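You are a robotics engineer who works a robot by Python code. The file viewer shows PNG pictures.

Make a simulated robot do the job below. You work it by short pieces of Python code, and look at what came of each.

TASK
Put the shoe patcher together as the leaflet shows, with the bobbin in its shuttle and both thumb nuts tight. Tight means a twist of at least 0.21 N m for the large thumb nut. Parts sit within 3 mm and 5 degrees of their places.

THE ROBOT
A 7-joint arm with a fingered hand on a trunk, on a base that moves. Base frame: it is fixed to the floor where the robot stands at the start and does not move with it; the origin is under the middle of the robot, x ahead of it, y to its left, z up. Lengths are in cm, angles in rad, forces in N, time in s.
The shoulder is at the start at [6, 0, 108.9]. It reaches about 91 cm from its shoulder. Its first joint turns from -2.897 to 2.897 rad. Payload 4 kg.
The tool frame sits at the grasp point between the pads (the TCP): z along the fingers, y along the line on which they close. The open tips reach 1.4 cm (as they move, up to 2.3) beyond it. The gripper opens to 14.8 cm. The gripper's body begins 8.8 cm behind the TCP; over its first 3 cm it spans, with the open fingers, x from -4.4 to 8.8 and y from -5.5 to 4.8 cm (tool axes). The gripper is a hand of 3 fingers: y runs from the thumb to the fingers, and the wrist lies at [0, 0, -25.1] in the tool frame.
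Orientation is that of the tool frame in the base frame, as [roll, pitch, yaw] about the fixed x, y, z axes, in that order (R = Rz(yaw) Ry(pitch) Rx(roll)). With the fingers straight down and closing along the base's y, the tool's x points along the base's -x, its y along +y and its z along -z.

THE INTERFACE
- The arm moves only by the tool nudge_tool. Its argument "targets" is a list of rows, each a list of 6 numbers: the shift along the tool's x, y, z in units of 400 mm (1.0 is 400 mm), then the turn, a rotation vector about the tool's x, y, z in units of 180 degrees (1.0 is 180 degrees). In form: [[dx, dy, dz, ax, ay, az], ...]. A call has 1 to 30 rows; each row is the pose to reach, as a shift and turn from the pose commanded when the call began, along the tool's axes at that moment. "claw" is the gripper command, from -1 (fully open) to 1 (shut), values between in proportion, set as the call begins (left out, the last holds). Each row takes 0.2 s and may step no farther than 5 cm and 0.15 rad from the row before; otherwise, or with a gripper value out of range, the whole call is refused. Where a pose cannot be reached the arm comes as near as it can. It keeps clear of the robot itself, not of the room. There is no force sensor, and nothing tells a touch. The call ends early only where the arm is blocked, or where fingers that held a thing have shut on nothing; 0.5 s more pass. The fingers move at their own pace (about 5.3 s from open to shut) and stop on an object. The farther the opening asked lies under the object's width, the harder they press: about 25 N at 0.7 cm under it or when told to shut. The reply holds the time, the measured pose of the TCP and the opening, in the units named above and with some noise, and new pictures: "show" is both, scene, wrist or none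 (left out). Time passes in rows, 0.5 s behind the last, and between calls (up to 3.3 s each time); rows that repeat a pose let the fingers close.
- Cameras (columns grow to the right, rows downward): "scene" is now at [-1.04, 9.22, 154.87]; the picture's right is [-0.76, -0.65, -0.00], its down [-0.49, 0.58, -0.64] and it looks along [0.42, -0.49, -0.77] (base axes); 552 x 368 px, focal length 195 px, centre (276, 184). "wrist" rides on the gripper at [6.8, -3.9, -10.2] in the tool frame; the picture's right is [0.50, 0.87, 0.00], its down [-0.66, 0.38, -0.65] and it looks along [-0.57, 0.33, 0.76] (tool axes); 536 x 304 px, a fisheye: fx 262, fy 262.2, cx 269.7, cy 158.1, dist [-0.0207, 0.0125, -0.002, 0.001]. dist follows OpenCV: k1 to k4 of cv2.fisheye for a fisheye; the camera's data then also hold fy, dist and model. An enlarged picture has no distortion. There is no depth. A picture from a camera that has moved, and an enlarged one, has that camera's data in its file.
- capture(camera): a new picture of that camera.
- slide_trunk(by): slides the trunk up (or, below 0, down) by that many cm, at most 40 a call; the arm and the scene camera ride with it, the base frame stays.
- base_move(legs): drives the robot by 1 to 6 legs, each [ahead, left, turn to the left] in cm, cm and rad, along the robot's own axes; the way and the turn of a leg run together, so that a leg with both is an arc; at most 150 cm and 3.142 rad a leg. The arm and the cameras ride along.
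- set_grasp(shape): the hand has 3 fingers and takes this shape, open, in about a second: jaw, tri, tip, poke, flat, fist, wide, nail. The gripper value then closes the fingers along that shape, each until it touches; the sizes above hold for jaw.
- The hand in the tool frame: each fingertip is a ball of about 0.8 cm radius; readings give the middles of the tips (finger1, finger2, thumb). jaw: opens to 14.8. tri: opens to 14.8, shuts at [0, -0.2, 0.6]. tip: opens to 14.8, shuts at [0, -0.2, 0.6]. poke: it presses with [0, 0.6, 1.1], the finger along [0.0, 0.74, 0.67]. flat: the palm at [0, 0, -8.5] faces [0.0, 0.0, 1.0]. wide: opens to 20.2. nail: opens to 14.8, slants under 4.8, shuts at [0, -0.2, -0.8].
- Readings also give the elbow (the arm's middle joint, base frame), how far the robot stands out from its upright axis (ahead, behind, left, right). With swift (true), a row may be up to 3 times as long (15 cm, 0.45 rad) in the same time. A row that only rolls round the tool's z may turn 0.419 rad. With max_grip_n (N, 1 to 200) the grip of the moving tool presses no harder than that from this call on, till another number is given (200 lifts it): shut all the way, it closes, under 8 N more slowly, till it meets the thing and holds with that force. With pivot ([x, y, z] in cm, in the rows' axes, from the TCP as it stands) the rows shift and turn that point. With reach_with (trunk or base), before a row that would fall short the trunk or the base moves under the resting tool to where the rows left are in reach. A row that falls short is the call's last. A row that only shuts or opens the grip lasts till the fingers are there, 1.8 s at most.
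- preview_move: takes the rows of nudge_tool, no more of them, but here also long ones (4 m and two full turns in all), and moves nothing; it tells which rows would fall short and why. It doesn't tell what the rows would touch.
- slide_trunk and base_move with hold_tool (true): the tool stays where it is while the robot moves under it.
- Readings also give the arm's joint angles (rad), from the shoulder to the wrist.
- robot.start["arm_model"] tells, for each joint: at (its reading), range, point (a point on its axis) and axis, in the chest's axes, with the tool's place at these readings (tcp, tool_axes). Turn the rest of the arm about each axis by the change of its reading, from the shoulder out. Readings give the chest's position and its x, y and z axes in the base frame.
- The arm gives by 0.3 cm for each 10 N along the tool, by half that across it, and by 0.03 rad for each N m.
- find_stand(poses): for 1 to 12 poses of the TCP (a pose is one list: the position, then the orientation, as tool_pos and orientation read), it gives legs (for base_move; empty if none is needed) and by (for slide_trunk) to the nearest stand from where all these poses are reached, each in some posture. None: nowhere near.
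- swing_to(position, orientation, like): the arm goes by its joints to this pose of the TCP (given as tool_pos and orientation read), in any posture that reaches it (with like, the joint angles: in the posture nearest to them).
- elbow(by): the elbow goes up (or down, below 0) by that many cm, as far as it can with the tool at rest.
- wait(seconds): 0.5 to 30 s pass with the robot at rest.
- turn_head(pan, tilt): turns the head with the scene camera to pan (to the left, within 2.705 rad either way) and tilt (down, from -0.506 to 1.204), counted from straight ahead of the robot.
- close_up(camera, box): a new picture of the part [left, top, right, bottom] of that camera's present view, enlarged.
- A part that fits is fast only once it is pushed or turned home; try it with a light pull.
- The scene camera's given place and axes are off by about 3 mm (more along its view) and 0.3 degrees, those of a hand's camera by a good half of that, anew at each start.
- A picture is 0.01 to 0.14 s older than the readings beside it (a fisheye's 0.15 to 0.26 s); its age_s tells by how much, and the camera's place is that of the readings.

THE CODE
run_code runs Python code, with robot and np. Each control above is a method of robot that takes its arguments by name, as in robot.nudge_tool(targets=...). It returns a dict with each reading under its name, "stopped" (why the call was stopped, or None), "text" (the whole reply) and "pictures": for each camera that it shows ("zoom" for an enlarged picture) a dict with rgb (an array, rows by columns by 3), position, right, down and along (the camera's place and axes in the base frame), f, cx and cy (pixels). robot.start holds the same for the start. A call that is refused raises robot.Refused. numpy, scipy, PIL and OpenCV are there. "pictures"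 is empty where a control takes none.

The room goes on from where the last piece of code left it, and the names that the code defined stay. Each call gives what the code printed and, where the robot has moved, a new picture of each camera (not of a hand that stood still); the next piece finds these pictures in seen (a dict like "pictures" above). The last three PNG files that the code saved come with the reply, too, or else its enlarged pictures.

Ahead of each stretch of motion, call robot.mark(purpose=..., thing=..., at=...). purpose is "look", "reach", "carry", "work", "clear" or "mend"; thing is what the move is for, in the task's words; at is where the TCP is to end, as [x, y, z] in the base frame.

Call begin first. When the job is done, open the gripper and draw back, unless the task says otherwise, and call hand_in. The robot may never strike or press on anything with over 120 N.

Request:
begin()

```text
The code runs in /workdir/runs/start0.
clock: 0.0
tool_pos: [6.09, -31.83, 109.26]
orientation: [-3.14, 0.0, -3.141]
width: 14.78
shape: jaw
fingertips: [[7.07, 4.07, 0.65], [-7.08, 4.07, 0.61], [0.03, -8.16, 0.55]]
joint angles: [0.035, -0.461, -1.197, 2.04, -0.443, 1.307, -2.642]
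elbow: [-7.94, -3.01, 139.58]
trunk travel left (down, up): [-52.4, 6.6]
robot x, y, heading: [-0.36, -0.3, -0.005]
stands out: [26.1, 28.5, 32.6, 40.9]
chest position: [-0.01, -0.03, 108.8]
chest axes: [[1.0, 0.0, 0.0001], [0.0, 1.0, 0.0], [-0.0001, 0.0, 1.0]]
head pan, tilt: [-0.869, 0.873]
at 0 s; pictures: scene, wrist
```

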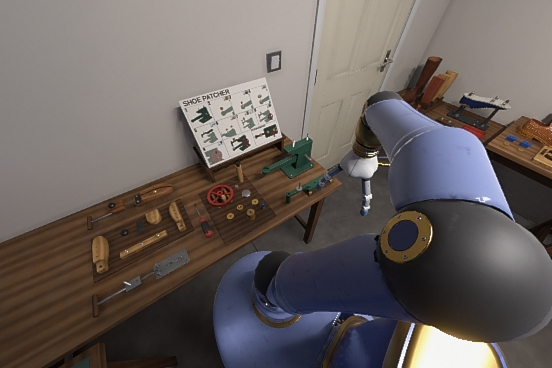

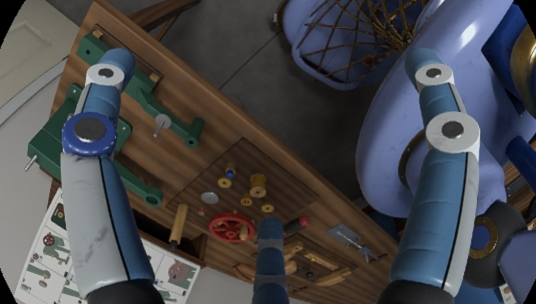

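```python
from PIL import Image
import json
print({k:v for k,v in robot.start.items() if k not in('pictures',)})
r=robot.close_up(camera='scene',box=[175,72,295,172])
z=r['pictures']['zoom']; print({k:v for k,v in z.items() if k!='rgb'}, z['rgb'].shape)
r=robot.close_up(camera='scene',box=[190,160,290,245])
r=robot.close_up(camera='scene',box=[255,130,345,210])
```

```text
{'stopped': None, 'text': 'clock: 0.0\ntool_pos: [6.09, -31.83, 109.26]\norientation: [-3.14, 0.0, -3.141]\nwidth: 14.78\nshape: jaw\nfingertips: [[7.07, 4.07, 0.65], [-7.08, 4.07, 0.61], [0.03, -8.16, 0.55]]\njoint angles: [0.035, -0.461, -1.197, 2.04, -0.443, 1.307, -2.642]\nelbow: [-7.94, -3.01, 139.58]\ntrunk travel left (down, up): [-52.4, 6.6]\nrobot x, y, heading: [-0.36, -0.3, -0.005]\nstands out: [26.1, 28.5, 32.6, 40.9]\nchest position: [-0.01, -0.03, 108.8]\nchest axes: [[1.0, 0.0, 0.0001], [0.0, 1.0, 0.0], [-0.0001, 0.0, 1.0]]\nhead pan, tilt: [-0.869, 0.873]', 'clock': 0.0, 'tool_pos': [6.09, -31.83, 109.26], 'orientation': [-3.14, 0.0, -3.141], 'width': 14.78, 'shape': 'jaw', 'fingertips': [[7.07, 4.07, 0.65], [-7.08, 4.07, 0.61], [0.03, -8.16, 0.55]], 'joint angles': [0.035, -0.461, -1.197, 2.04, -0.443, 1.307, -2.642], 'elbow': [-7.94, -3.01, 139.58], 'trunk travel left (down, up)': [-52.4, 6.6], 'robot x, y, heading': [-0.36, -0.3, -0.005], 'stands out': [26.1, 28.5, 32.6, 40.9], 'chest position': [-0.01, -0.03, 108.8], 'chest axes': [[1.0, 0.0, 0.0001], [0.0, 1.0, 0.0], [-0.0001, 0.0, 1.0]], 'head pan, tilt': [-0.869, 0.873], 'arm_model': {'at': [0.03508, -0.46129, -1.19799, 2.03994, -0.44384, 1.30743, -2.64173], 'range': [[-2.86234, 2.86234], [-1.46608, 2.05949], [-2.56563, 2.56563], [0.03491, 2.56563], [-2.86234, 2.86234], [-2.00713, 2.00713], [-3.00197, 3.00197]], 'point': [[6.01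, 0.0, -16.17], [6.01, 0.0, 0.02], [1.52, 0.16, 9.06], [-7.89, -2.92, 30.75], [-4.06, -13.19, 31.24], [6.11, -31.82, 25.52], [6.11, -31.82, 18.52]], 'axis': [[-0.0001, 0.0, -1.0], [0.035, 0.9994, 0.0], [-0.4448, 0.0156, 0.8955], [0.8462, 0.3349, 0.4145], [0.4628, -0.8474, -0.2603], [0.8776, 0.4794, -0.0001], [-0.0001, 0.0, -1.0]], 'slides': [False, False, False, False, False, False, False], 'tcp': [6.11, -31.83, 0.45], 'tool_axes': [[-1.0, -0.0001, 0.0001], [-0.0001, 1.0, 0.0], [-0.0001, 0.0, -1.0]]}}
{'position': array([ -1.04,   9.22, 154.87]), 'right': array([-7.635e-01, -6.458e-01, -1.000e-04]), 'down': array([-0.4946,  0.5847, -0.6431]), 'along': array([ 0.4154, -0.4909, -0.7658]), 'f': 716.9, 'cx': 426.9, 'cy': 412.2, 'age_s': 0.015} (368, 552, 3)
at 0 s; pictures: 002_zoom.png, 003_zoom.png, 004_zoom.png
```

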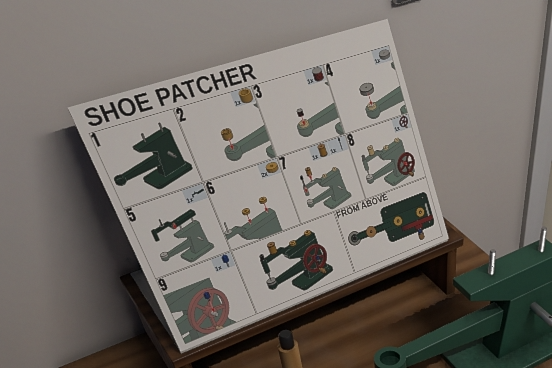

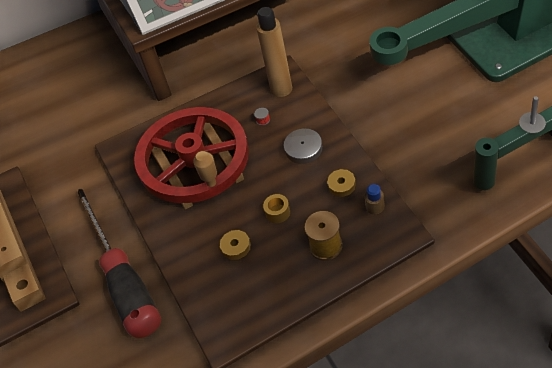

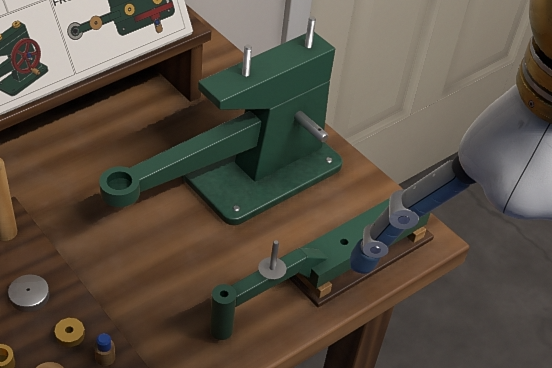

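```python
import cv2
def zoom(cam,box):
    return robot.close_up(camera=cam,box=box)['pictures']['zoom']
def save(name,im,s=1):
    if isinstance(im,dict): im=im['rgb']
    im=np.asarray(im).astype(np.uint8)
    if s!=1: im=cv2.resize(im,None,fx=s,fy=s,interpolation=cv2.INTER_CUBIC)
    Image.fromarray(im).save(name)
def ray(p,u,v):
    d=np.array(p['along'])+np.array(p['right'])*(u-p['cx'])/p['f']+np.array(p['down'])*(v-p['cy'])/p['f']
    return d/np.linalg.norm(d)
def proj(p,X):
    d=np.asarray(X,float)-p['position']
    return np.stack([p['cx']+p['f']*(d@p['right'])/(d@p['along']),p['cy']+p['f']*(d@p['down'])/(d@p['along'])],-1)
def onz(p,u,v,z):
    d=ray(p,u,v); return p['position']+d*(z-p['position'][2])/d[2]
def zavg(cam,box,n=4):
    zs=[zoom(cam,box) for i in range(n)]
    z=dict(zs[0]); z['rgb']=np.mean([a['rgb'].astype(float) for a in zs],0)
    return z
a=zavg('scene',[183,92,243,132]); save('a.png',a,2); print(a['f'])
b=zavg('scene',[222,78,282,118]); save('b.png',b,2)
c=zavg('scene',[193,112,253,152]); save('c.png',c,2)
```

```text
1792.2
at 0 s; pictures: a.png, b.png, c.png
```

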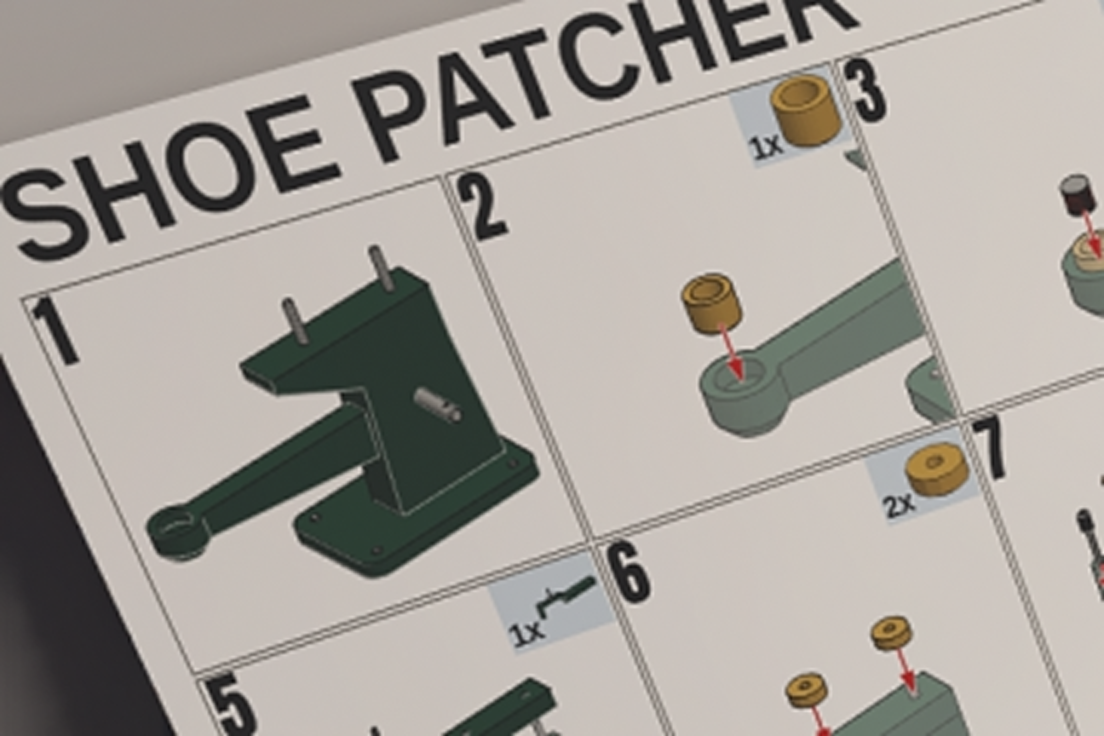

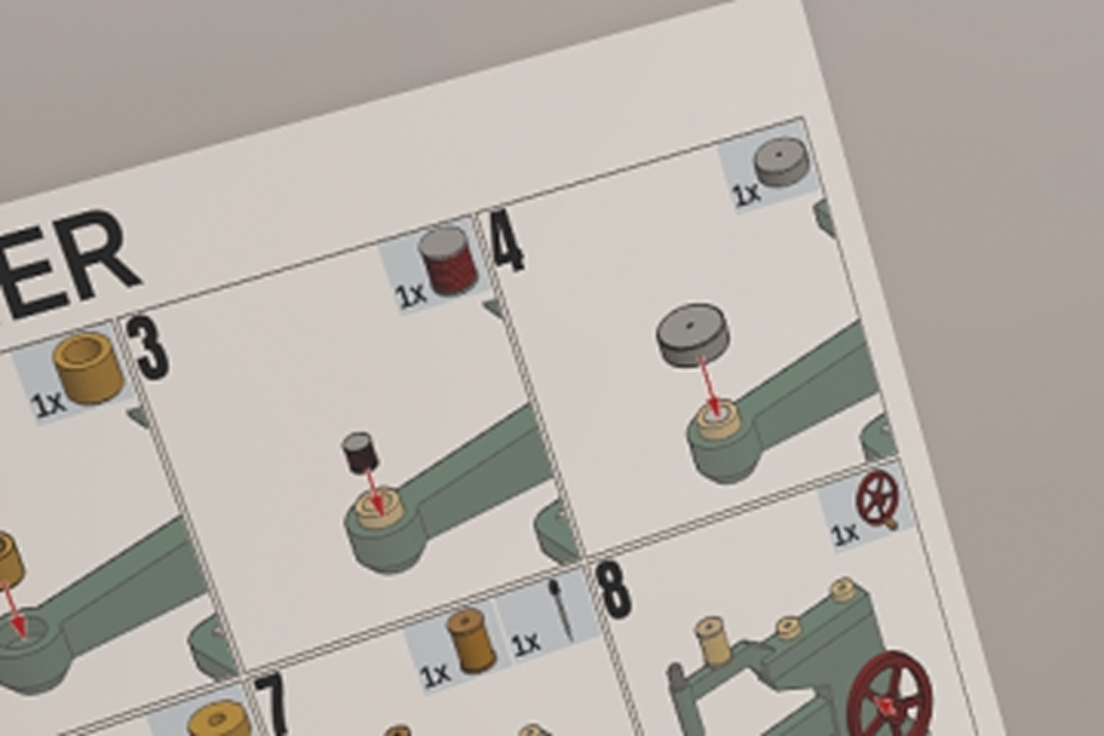

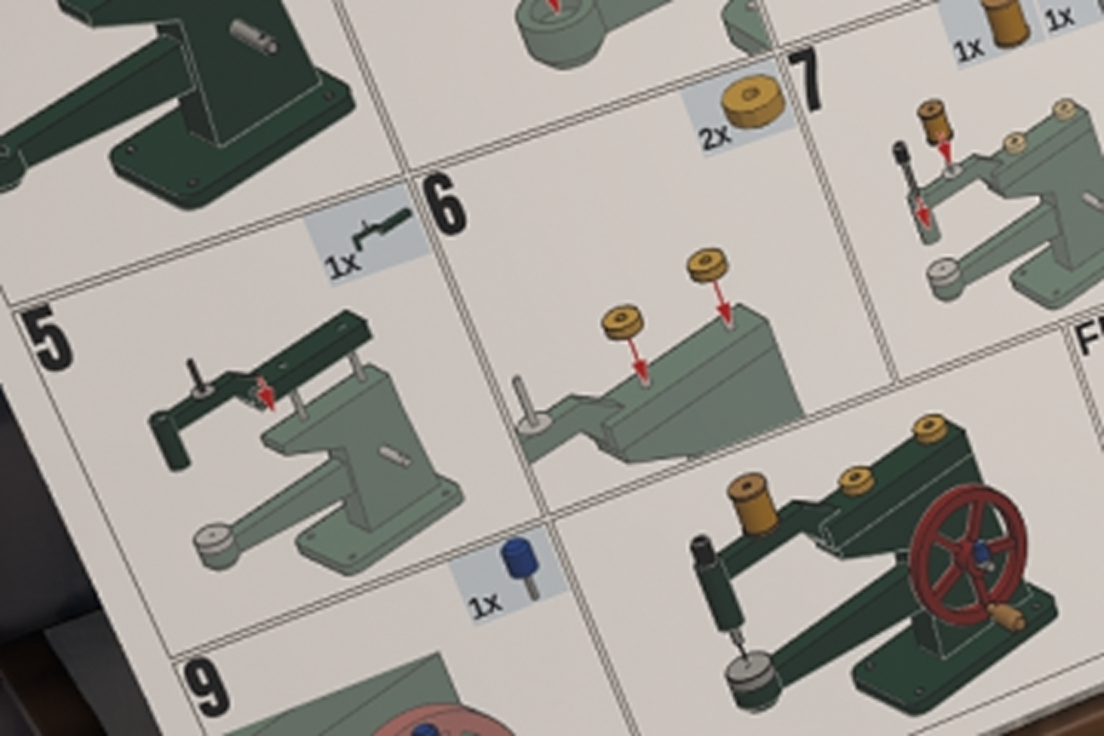

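```python
a=zavg('scene',[232,102,280,134]); save('a.png',a,2); print(a['f'])
b=zavg('scene',[238,119,286,151]); save('b.png',b,2)
c=zavg('scene',[200,130,254,168]); save('c.png',c,2)
```

```text
2240.3
at 0 s; pictures: a.png, b.png, c.png
```

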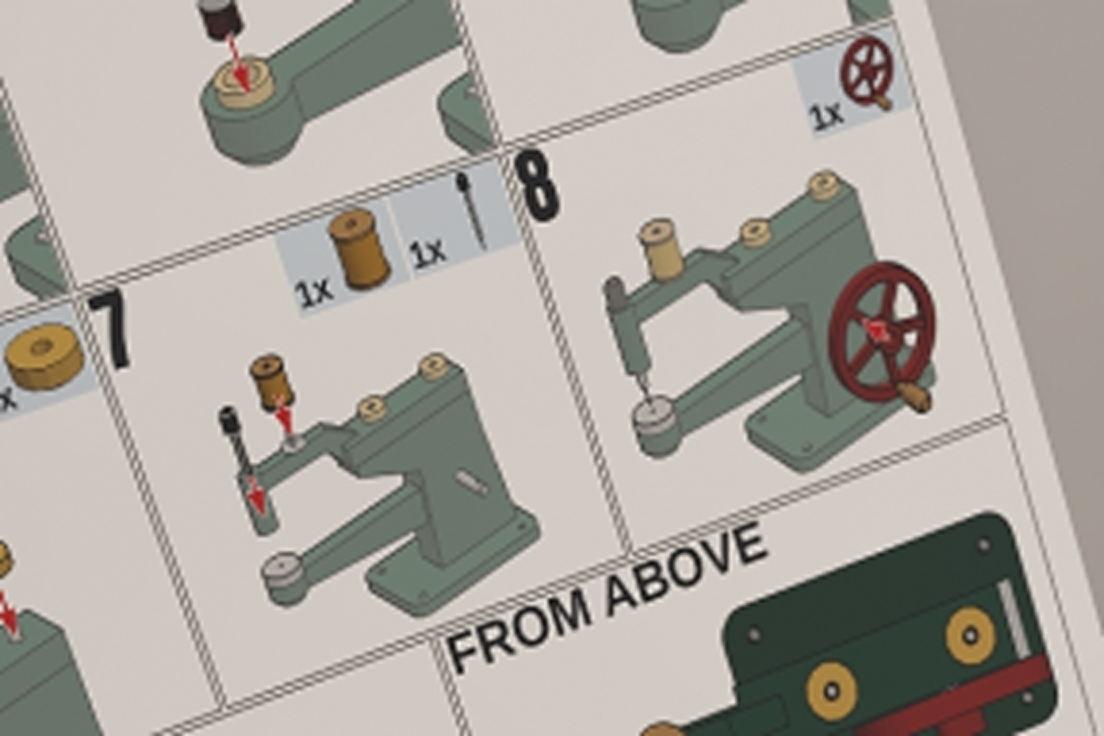

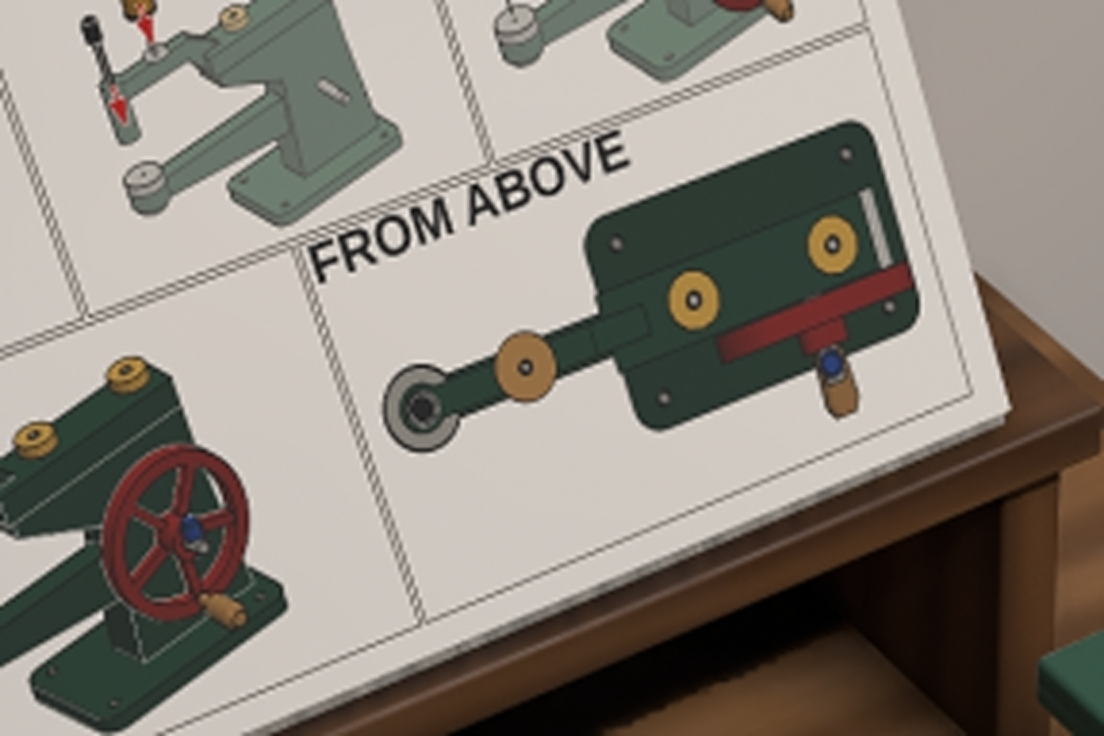

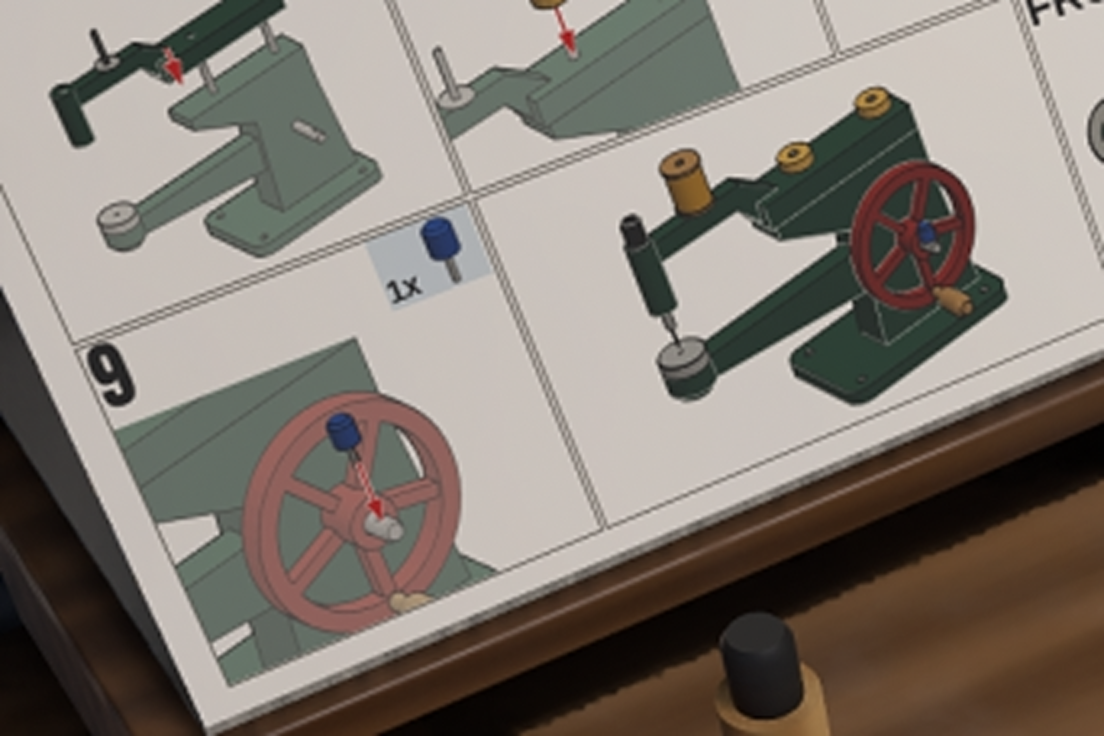

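```python
S1=zavg('scene',[218,183,272,223]); save('a.png',S1,2); print(S1['f'])
S2=zavg('scene',[198,160,262,208]); save('b.png',S2,2)
W1=zavg('wrist',[170,150,300,250]); save('c.png',W1,2); print({k:v for k,v in W1.items() if k!='rgb'})
```

```text
1792.2
{'position': array([ -0.71, -35.77, 119.48]), 'right': array([-5.003e-01,  8.659e-01,  7.000e-04]), 'down': array([0.6561, 0.3785, 0.653 ]), 'along': array([ 0.5651,  0.3271, -0.7574]), 'f': 987.8, 'cx': 415.5, 'cy': 92.4, 'age_s': 0.177}
at 0 s; pictures: a.png, b.png, c.png
```

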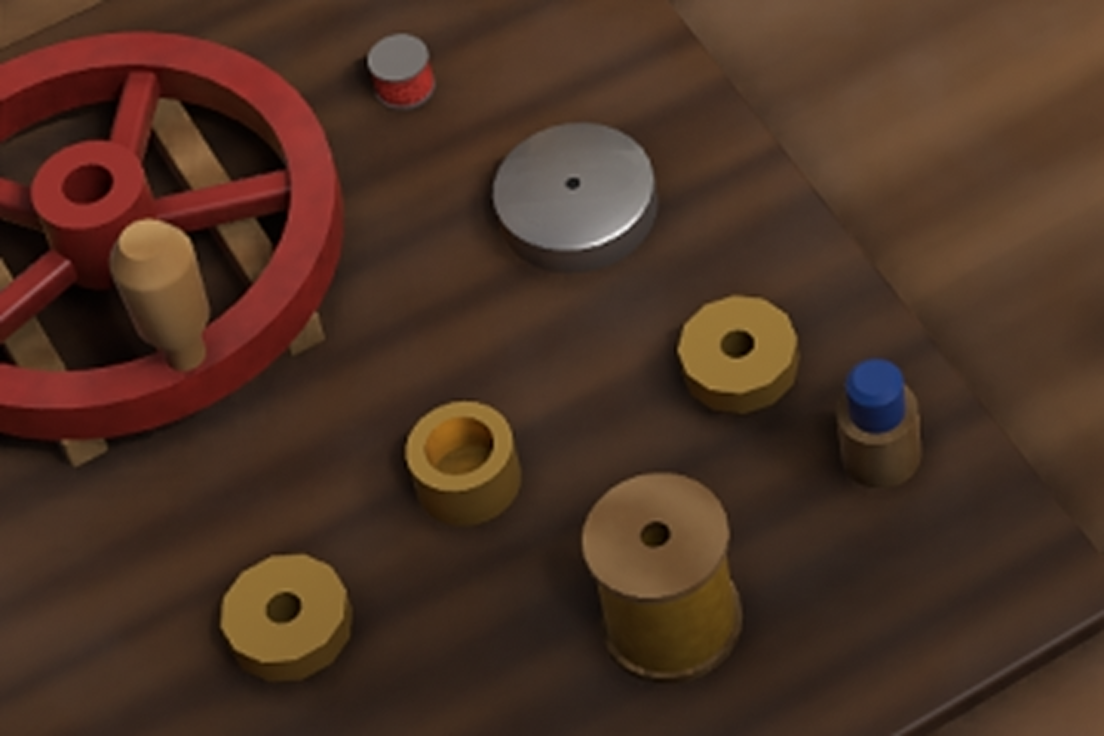

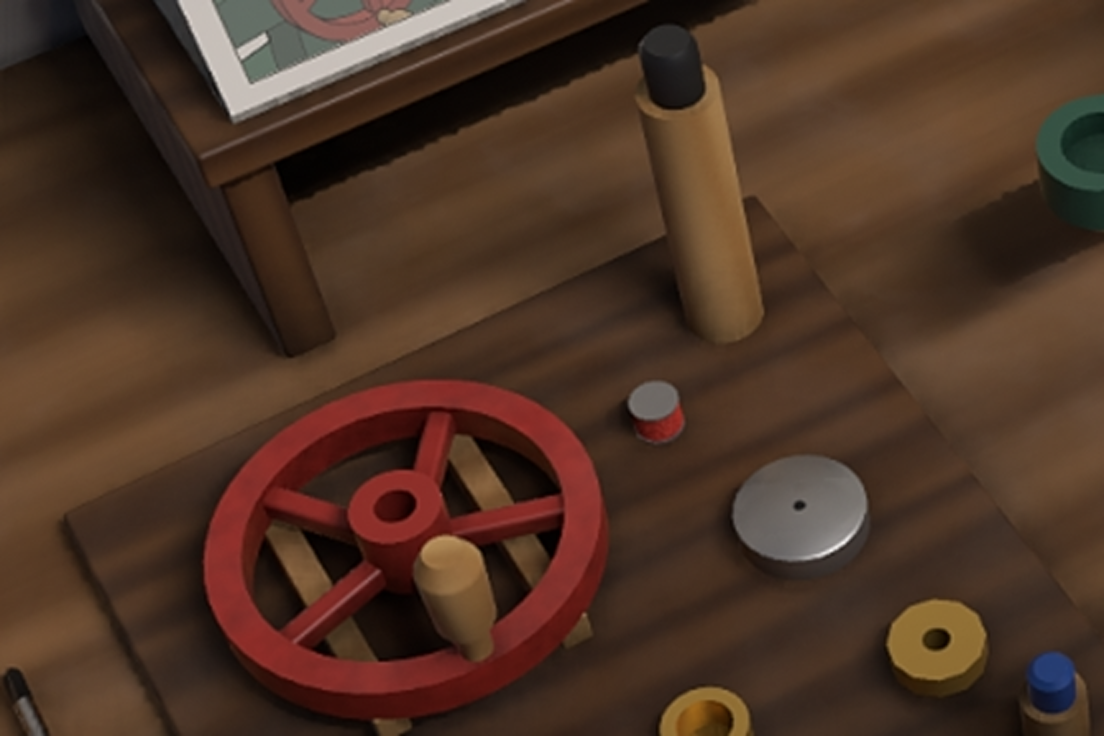

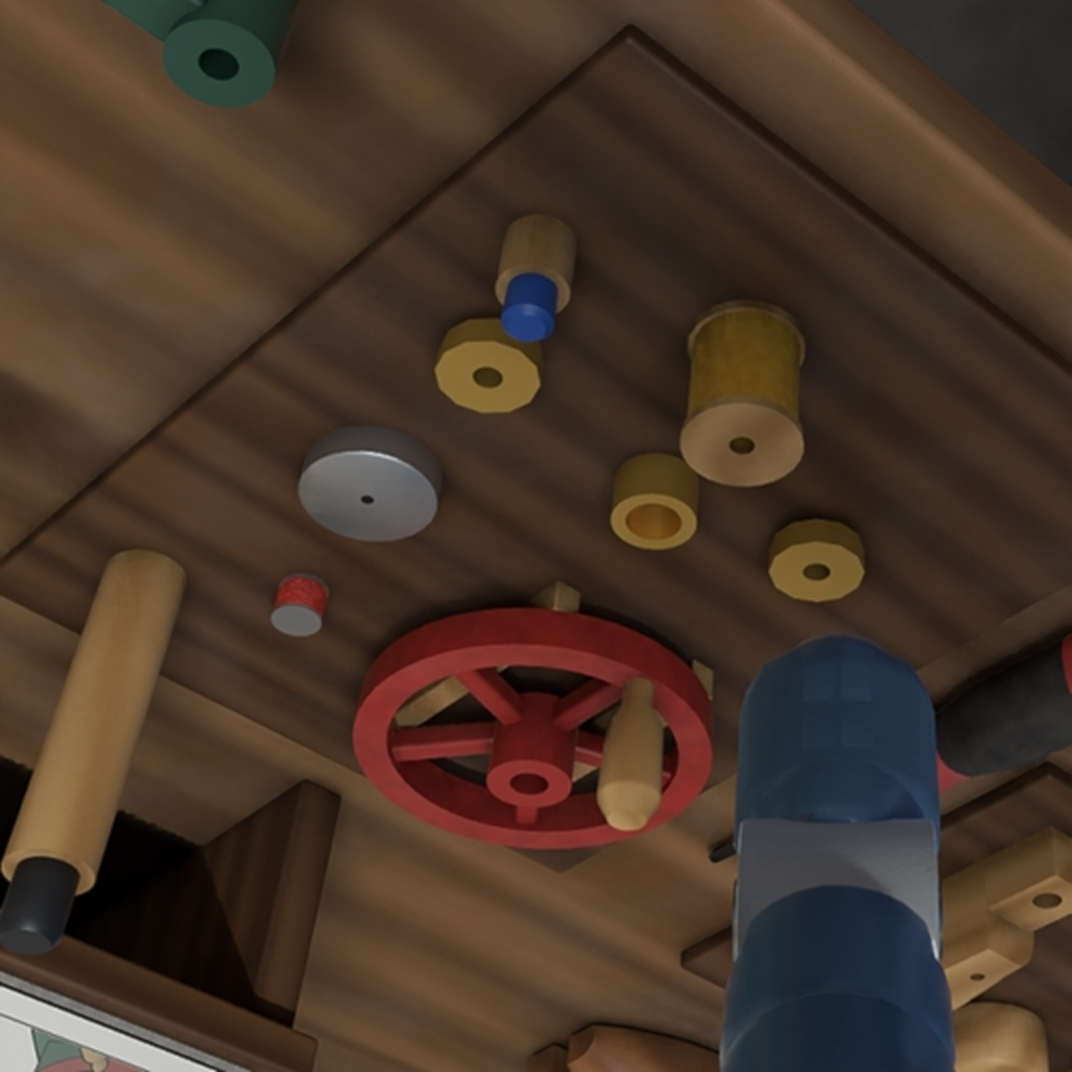

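```python
def tri(obs):
    A=np.zeros((3,3));b=np.zeros(3)
    for p,u,v in obs:
        d=ray(p,u,v);M=np.eye(3)-np.outer(d,d);A+=M;b+=M@p['position']
    X=np.linalg.solve(A,b)
    res=[np.linalg.norm(np.cross(X-p['position'],ray(p,u,v))) for p,u,v in obs]
    return X,res
def h(u,v,s=2): return ((u+0.5)/s-0.5,(v+0.5)/s-0.5)
np.set_printoptions(precision=2,suppress=True,linewidth=150)
pts={'bobbin':((398,57),(296,620)),'cap':((573,183),(367,499)),'nutA':((737,344),(488,377)),'nutB':((283,607),(816,572)),'shuttle':((460,445),(654,521)),'spool':((655,534),(742,445)),'pin':((875,381),(527,322)),'hub':((87,184),(530,783))}
for k,(a,b) in pts.items():
    X,res=tri([(S1,*h(*a)),(W1,*h(*b))]);print(k,X,np.array(res))
X,res=tri([(S2,*h(667,42)),(W1,*h(28,935))]);print('bar',X,res)
S3=zavg('scene',[258,132,322,182]); save('a.png',S3,2)
S4=zavg('scene',[280,165,344,208]); save('b.png',S4,2)
W2=zavg('wrist',[60,20,220,220]); save('c.png',W2,2); print({k:v for k,v in W2.items() if k!='rgb'})
```

```text
bobbin [ 53.07 -24.69  80.59] [0.16 0.16]
cap [ 46.55 -24.84  80.4 ] [0.16 0.16]
nutA [ 39.6  -23.86  80.59] [0.16 0.16]
nutB [ 42.52 -11.45  80.64] [0.15 0.15]
shuttle [ 42.43 -17.14  81.03] [0.17 0.17]
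spool [ 35.83 -17.59  83.27] [0.16 0.16]
pin [ 35.23 -24.4   82.48] [0.18 0.18]
hub [ 54.12 -15.69  83.1 ] [0.16 0.16]
bar [ 55.12 -29.38  91.69] [np.float64(0.1965265841168588), np.float64(0.19652658411685858)]
{'position': array([ -0.71, -35.77, 119.48]), 'right': array([-0.5 ,  0.87,  0.  ]), 'down': array([0.66, 0.38, 0.65]), 'along': array([ 0.57,  0.33, -0.76]), 'f': 481.2, 'cx': 605.9, 'cy': 383.4, 'age_s': 0.177}
at 0 s; pictures: a.png, b.png, c.png
```

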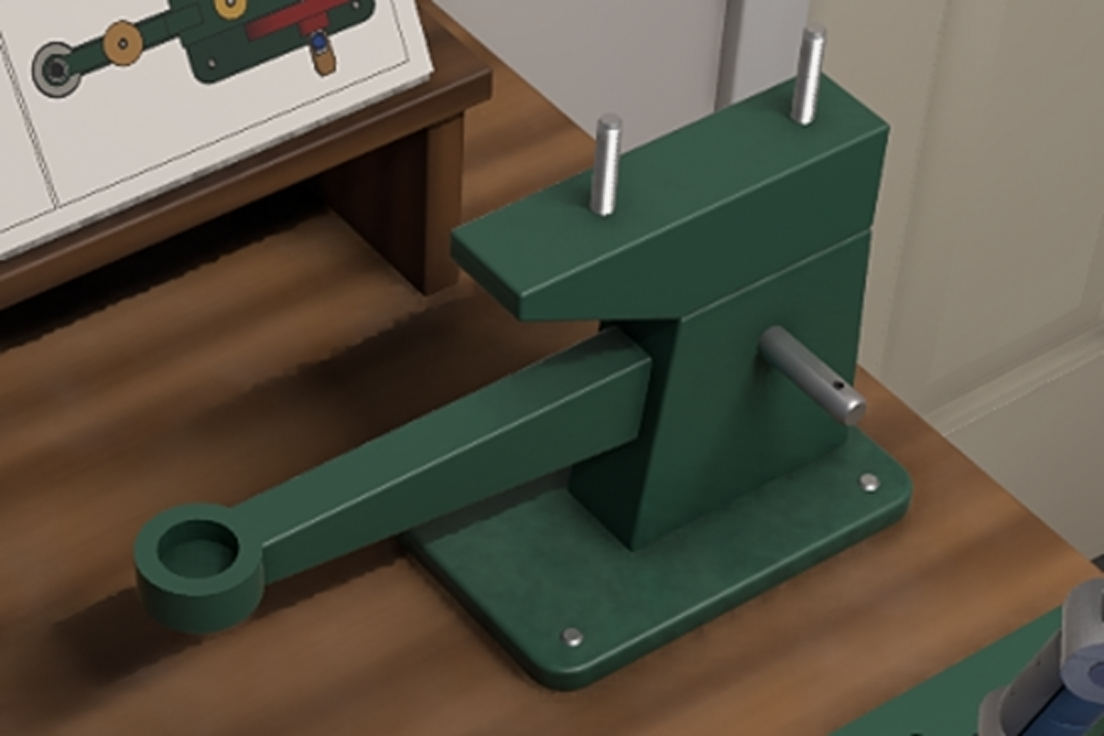

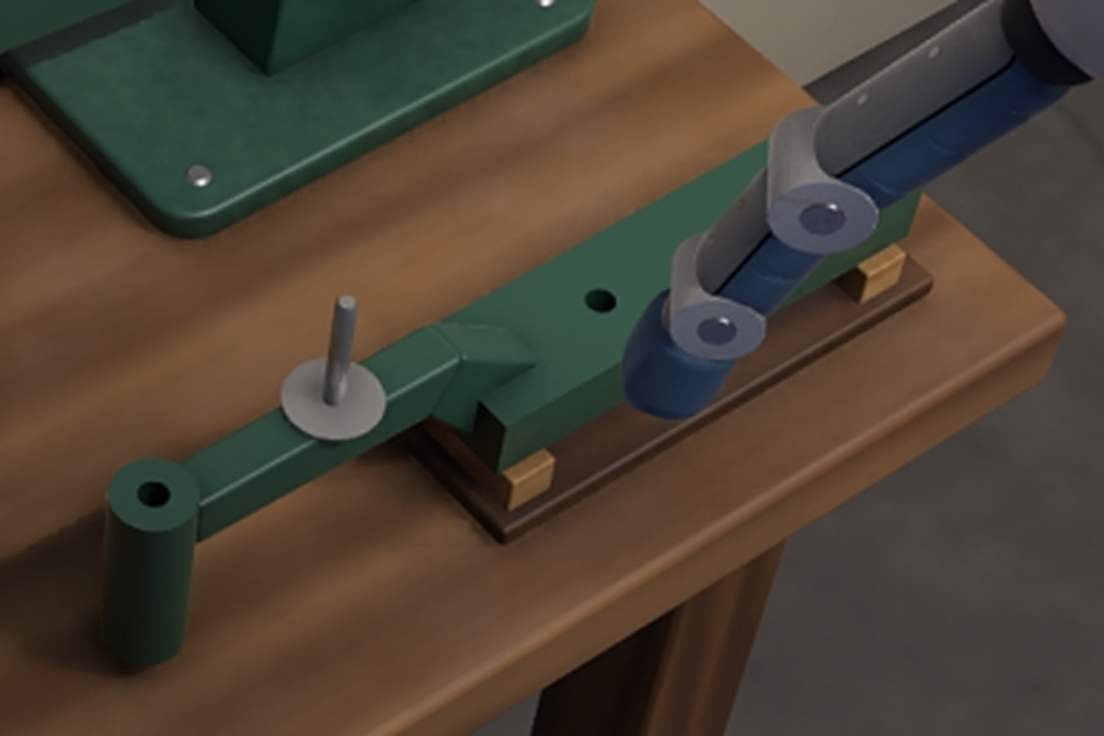

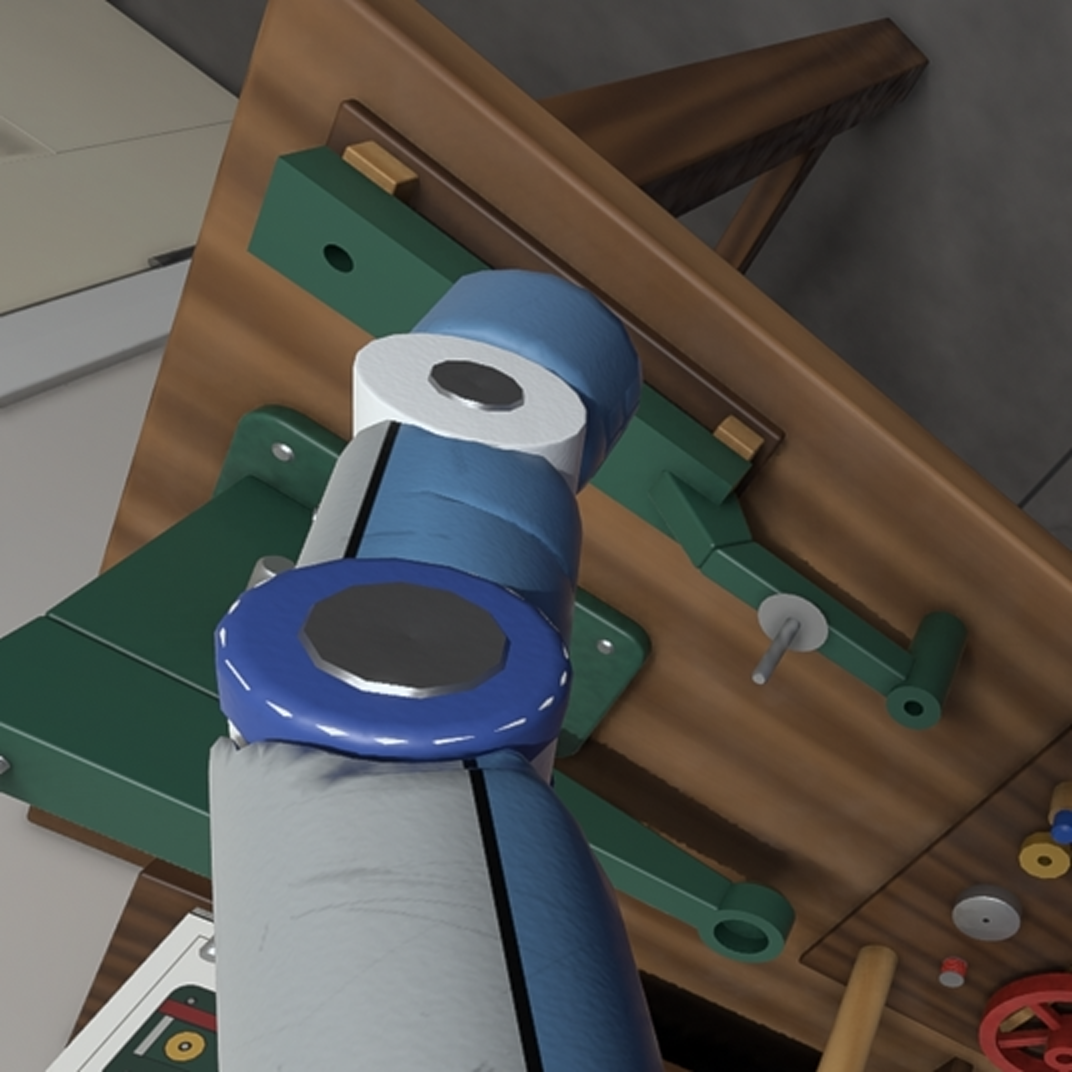

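```python
W3=zavg('wrist',[135,110,215,215]); save('a.png',W3,2)
W4=zavg('wrist',[10,135,80,205]); save('b.png',W4,2)
save('c.png',robot.start['pictures']['wrist'],2)
print({k:v for k,v in robot.start['pictures']['wrist'].items() if k!='rgb'})
```

```text
{'position': array([ -0.71, -35.77, 119.48]), 'right': array([-0.5 ,  0.87,  0.  ]), 'down': array([0.66, 0.38, 0.65]), 'along': array([ 0.57,  0.33, -0.76]), 'f': 262.0, 'cx': 269.7, 'cy': 158.1, 'fy': 262.2, 'dist': array([-0.02,  0.01, -0.  ,  0.  ]), 'model': 'fisheye', 'age_s': 0.177}
at 0 s; pictures: a.png, b.png, c.png
```

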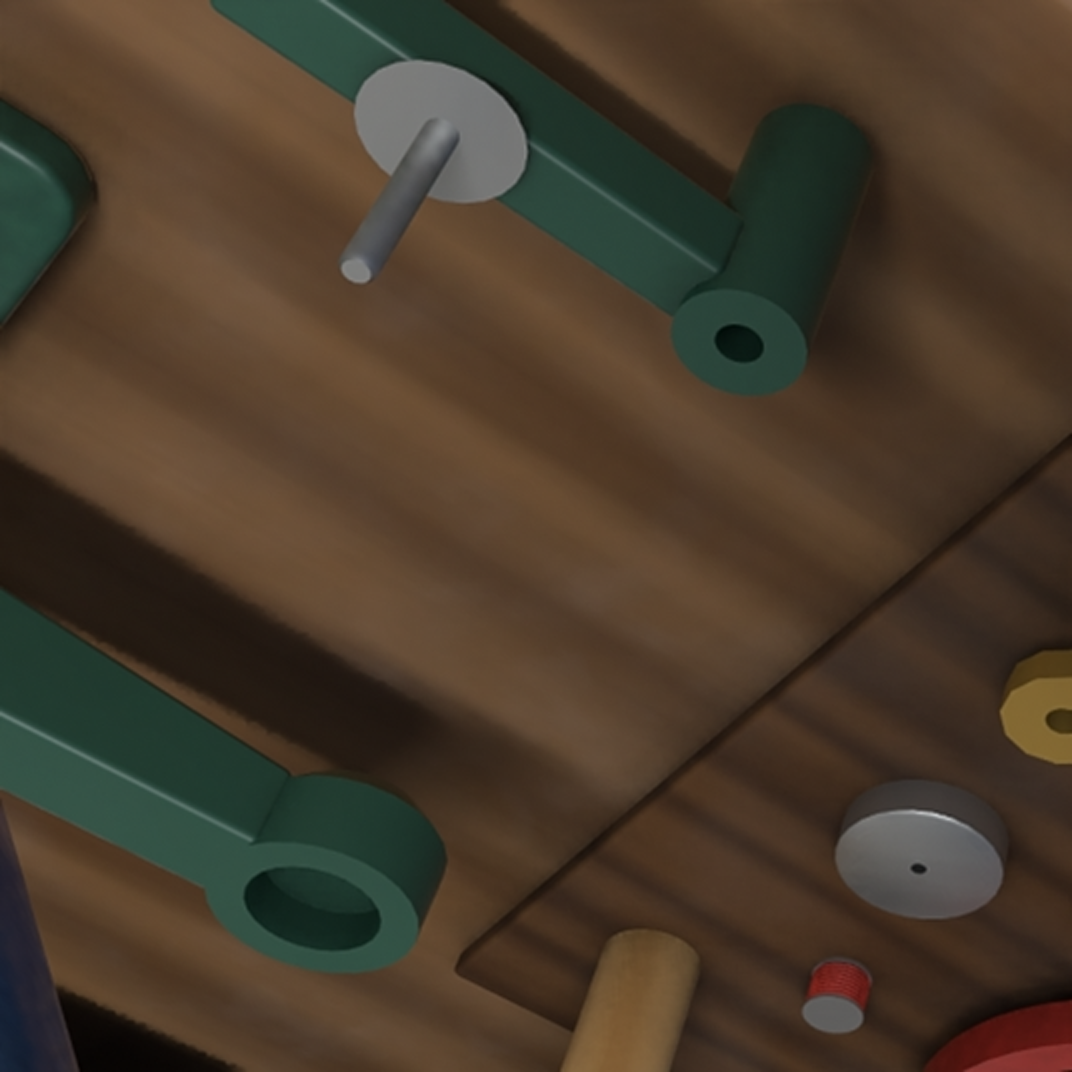

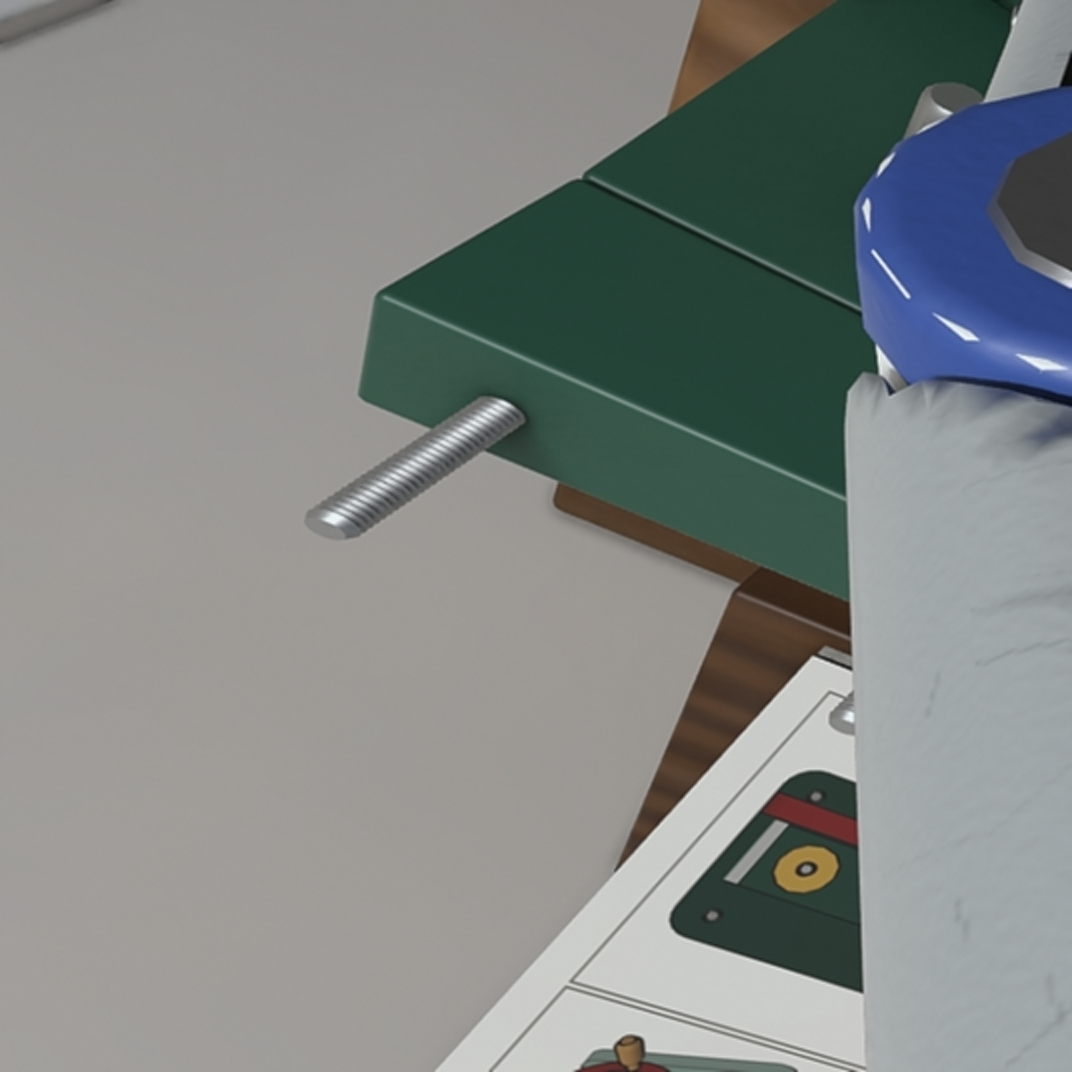

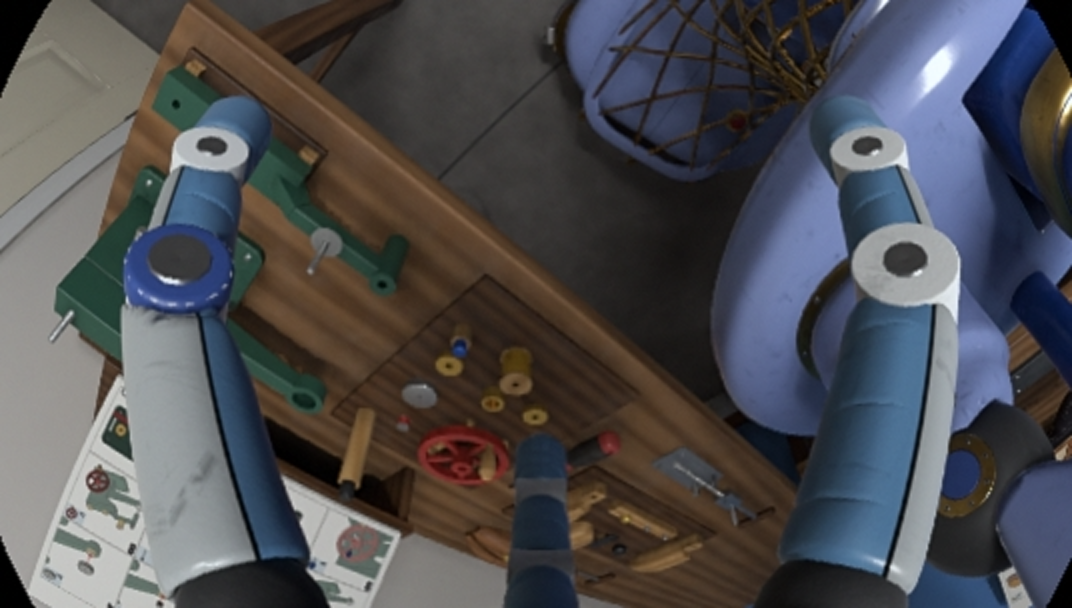

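```python
def T(*o):
    X,res=tri([(p,*h(u,v)) for p,u,v in o]); return X,np.round(res,2)
print('socket',T((S3,198,549),(W3,313,907)))
print('stud rear top',T((S3,814,33),(W4,329,527)))
print('stud rear base',T((S3,803,117),(W4,500,411)))
print('top corner',T((S3,887,127),(W4,380,294)))
print('axle end',T((S3,855,411),(W4,955,99)))
print('barrel',T((S4,153,494),(W3,739,343)))
print('spoolpin top',T((S4,346,302),(W3,356,270)))
print('spoolpin disc',T((S4,334,398),(W3,440,131)))
print('screw',T((S4,199,176),(W2,605,647)))
print('screw2',T((S3,869,482),(W2,283,452)))
print('head corner',T((S4,504,430),(W2,724,502)))
print('headboard corner',T((S4,505,532),(W2,781,438)))
print('tray corner',T((S2,752,197),(W3,457,968)))
P={}
for k,(a,b) in pts.items():
    P[k],res=tri([(S1,*h(*a)),(W1,*h(*b))])
def dia(p,X,px): return px/2/p['f']*((X-p['position'])@p['along'])
for k,px,pw in [('bobbin',62,51),('cap',162,140),('nutA',120,105),('nutB',128,96),('shuttle',109,86),('spool',146,123),('pin',56,53),('hub',112,86)]:
    print(k,dia(S1,P[k],px),dia(W1,P[k],pw))
```

```text
socket (array([ 44.66, -37.34,  88.08]), array([0.16, 0.16]))
stud rear top (array([ 38.31, -61.04,  98.09]), array([0.08, 0.08]))
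stud rear base (array([ 38.25, -61.03,  94.68]), array([0.13, 0.13]))
top corner (array([ 35.96, -62.75,  94.4 ]), array([0.13, 0.13]))
axle end (array([ 32.48, -57.38,  87.19]), array([0.19, 0.19]))
barrel (array([ 28.4 , -34.35,  85.57]), array([0.16, 0.16]))
spoolpin top (array([ 26.84, -40.14,  89.25]), array([0.16, 0.16]))
spoolpin disc (array([ 26.77, -40.14,  85.35]), array([0.17, 0.17]))
screw (array([ 37.29, -48.51,  79.75]), array([0.17, 0.17]))
screw2 (array([ 33.65, -61.92,  79.65]), array([0.21, 0.21]))
head corner (array([ 23.72, -44.02,  83.27]), array([0.19, 0.19]))
headboard corner (array([ 22.69, -43.69,  79.2 ]), array([0.2, 0.2]))
tray corner (array([ 58.41, -33.81,  79.02]), array([0.18, 0.18]))
bobbin 1.660663780722652 1.6384427463384956
cap 4.226706102386524 4.243262605608017
nutA 3.013307261478338 2.98319342814733
nutB 3.0384892493604094 3.003091781881375
shuttle 2.6622248290542547 2.5940778757852856
spool 3.393267020051248 3.363229247749743
pin 1.359305194392957 1.3964690040163565
hub 2.815291133856 2.8340814958716596
at 0 s; pictures: none, as the robot has not moved
```

```python
from scipy.spatial.transform import Rotation as Rot
from scipy.optimize import least_squares
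def RM(o): return Rot.from_euler('xyz',o).as_matrix()
def EU(R): return Rot.from_matrix(R).as_euler('xyz')
def Rz(a): return Rot.from_rotvec([0,0,a]).as_matrix()
R0=np.diag([-1.,1,-1])
def down(yaw): return Rz(yaw)@R0
am=robot.start['arm_model']
def fk(q,chest=None,CA=np.eye(3)):
    R=np.eye(3);t=np.zeros(3);pts=[]
    for i in range(7):
        p=np.array(am['point'][i]);a=np.array(am['axis'][i]);a=a/np.linalg.norm(a)
        pts.append(R@p+t)
        Ri=Rot.from_rotvec(a*(q[i]-am['at'][i])).as_matrix()
        t=R@(p-Ri@p)+t;R=R@Ri
    tcp=R@np.array(am['tcp'])+t;Rt=R@np.array(am['tool_axes']).T
    if chest is None: return tcp,Rt,np.array(pts)
    return CA@tcp+chest,CA@Rt,np.array(pts)@CA.T+chest
ah=np.array([np.cos(-0.2618),np.sin(-0.2618),0]);lf=np.array([-ah[1],ah[0],0]);up=np.array([0,0,1.])
Rw=np.column_stack([np.cross(-up,ah),-up,ah])
poses=[[*P[k],*EU(down(0))] for k in ['shuttle','bobbin','hub','nutB']]+[[55.1,-29.4,104,*EU(down(0))],[38.3,-61,103,*EU(down(0))],[44.7,-37.3,113,*EU(down(0))],[34,-57.8,87.2,*EU(Rw)],[28,-56,87.2,*EU(Rw)]]
print(robot.find_stand(poses=[list(map(float,p)) for p in poses]))
print(robot.preview_move(targets=[[-0.9,0.36,0.5,0,0,0]]))
F1=zavg('scene',[315,130,405,225]); save('a.png',F1,2)
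```

```text
{'stopped': None, 'text': 'legs: [[7.5, -22.5, 0.0]]\nby: 0.0', 'legs': [[7.5, -22.5, 0.0]], 'by': 0.0, 'pictures': {}}
{'stopped': None, 'text': 'every row is in reach\nfingertips at the last pose, as now bent (base frame): [[35.0, -13.3, 88.7], [49.2, -13.3, 88.7], [42.1, -25.6, 88.7]]', 'every row is in reach': '', 'fingertips at the last pose, as now bent (base frame)': [[35.0, -13.3, 88.7], [49.2, -13.3, 88.7], [42.1, -25.6, 88.7]], 'pictures': {}}
at 0 s; pictures: scene, wrist, a.png
```

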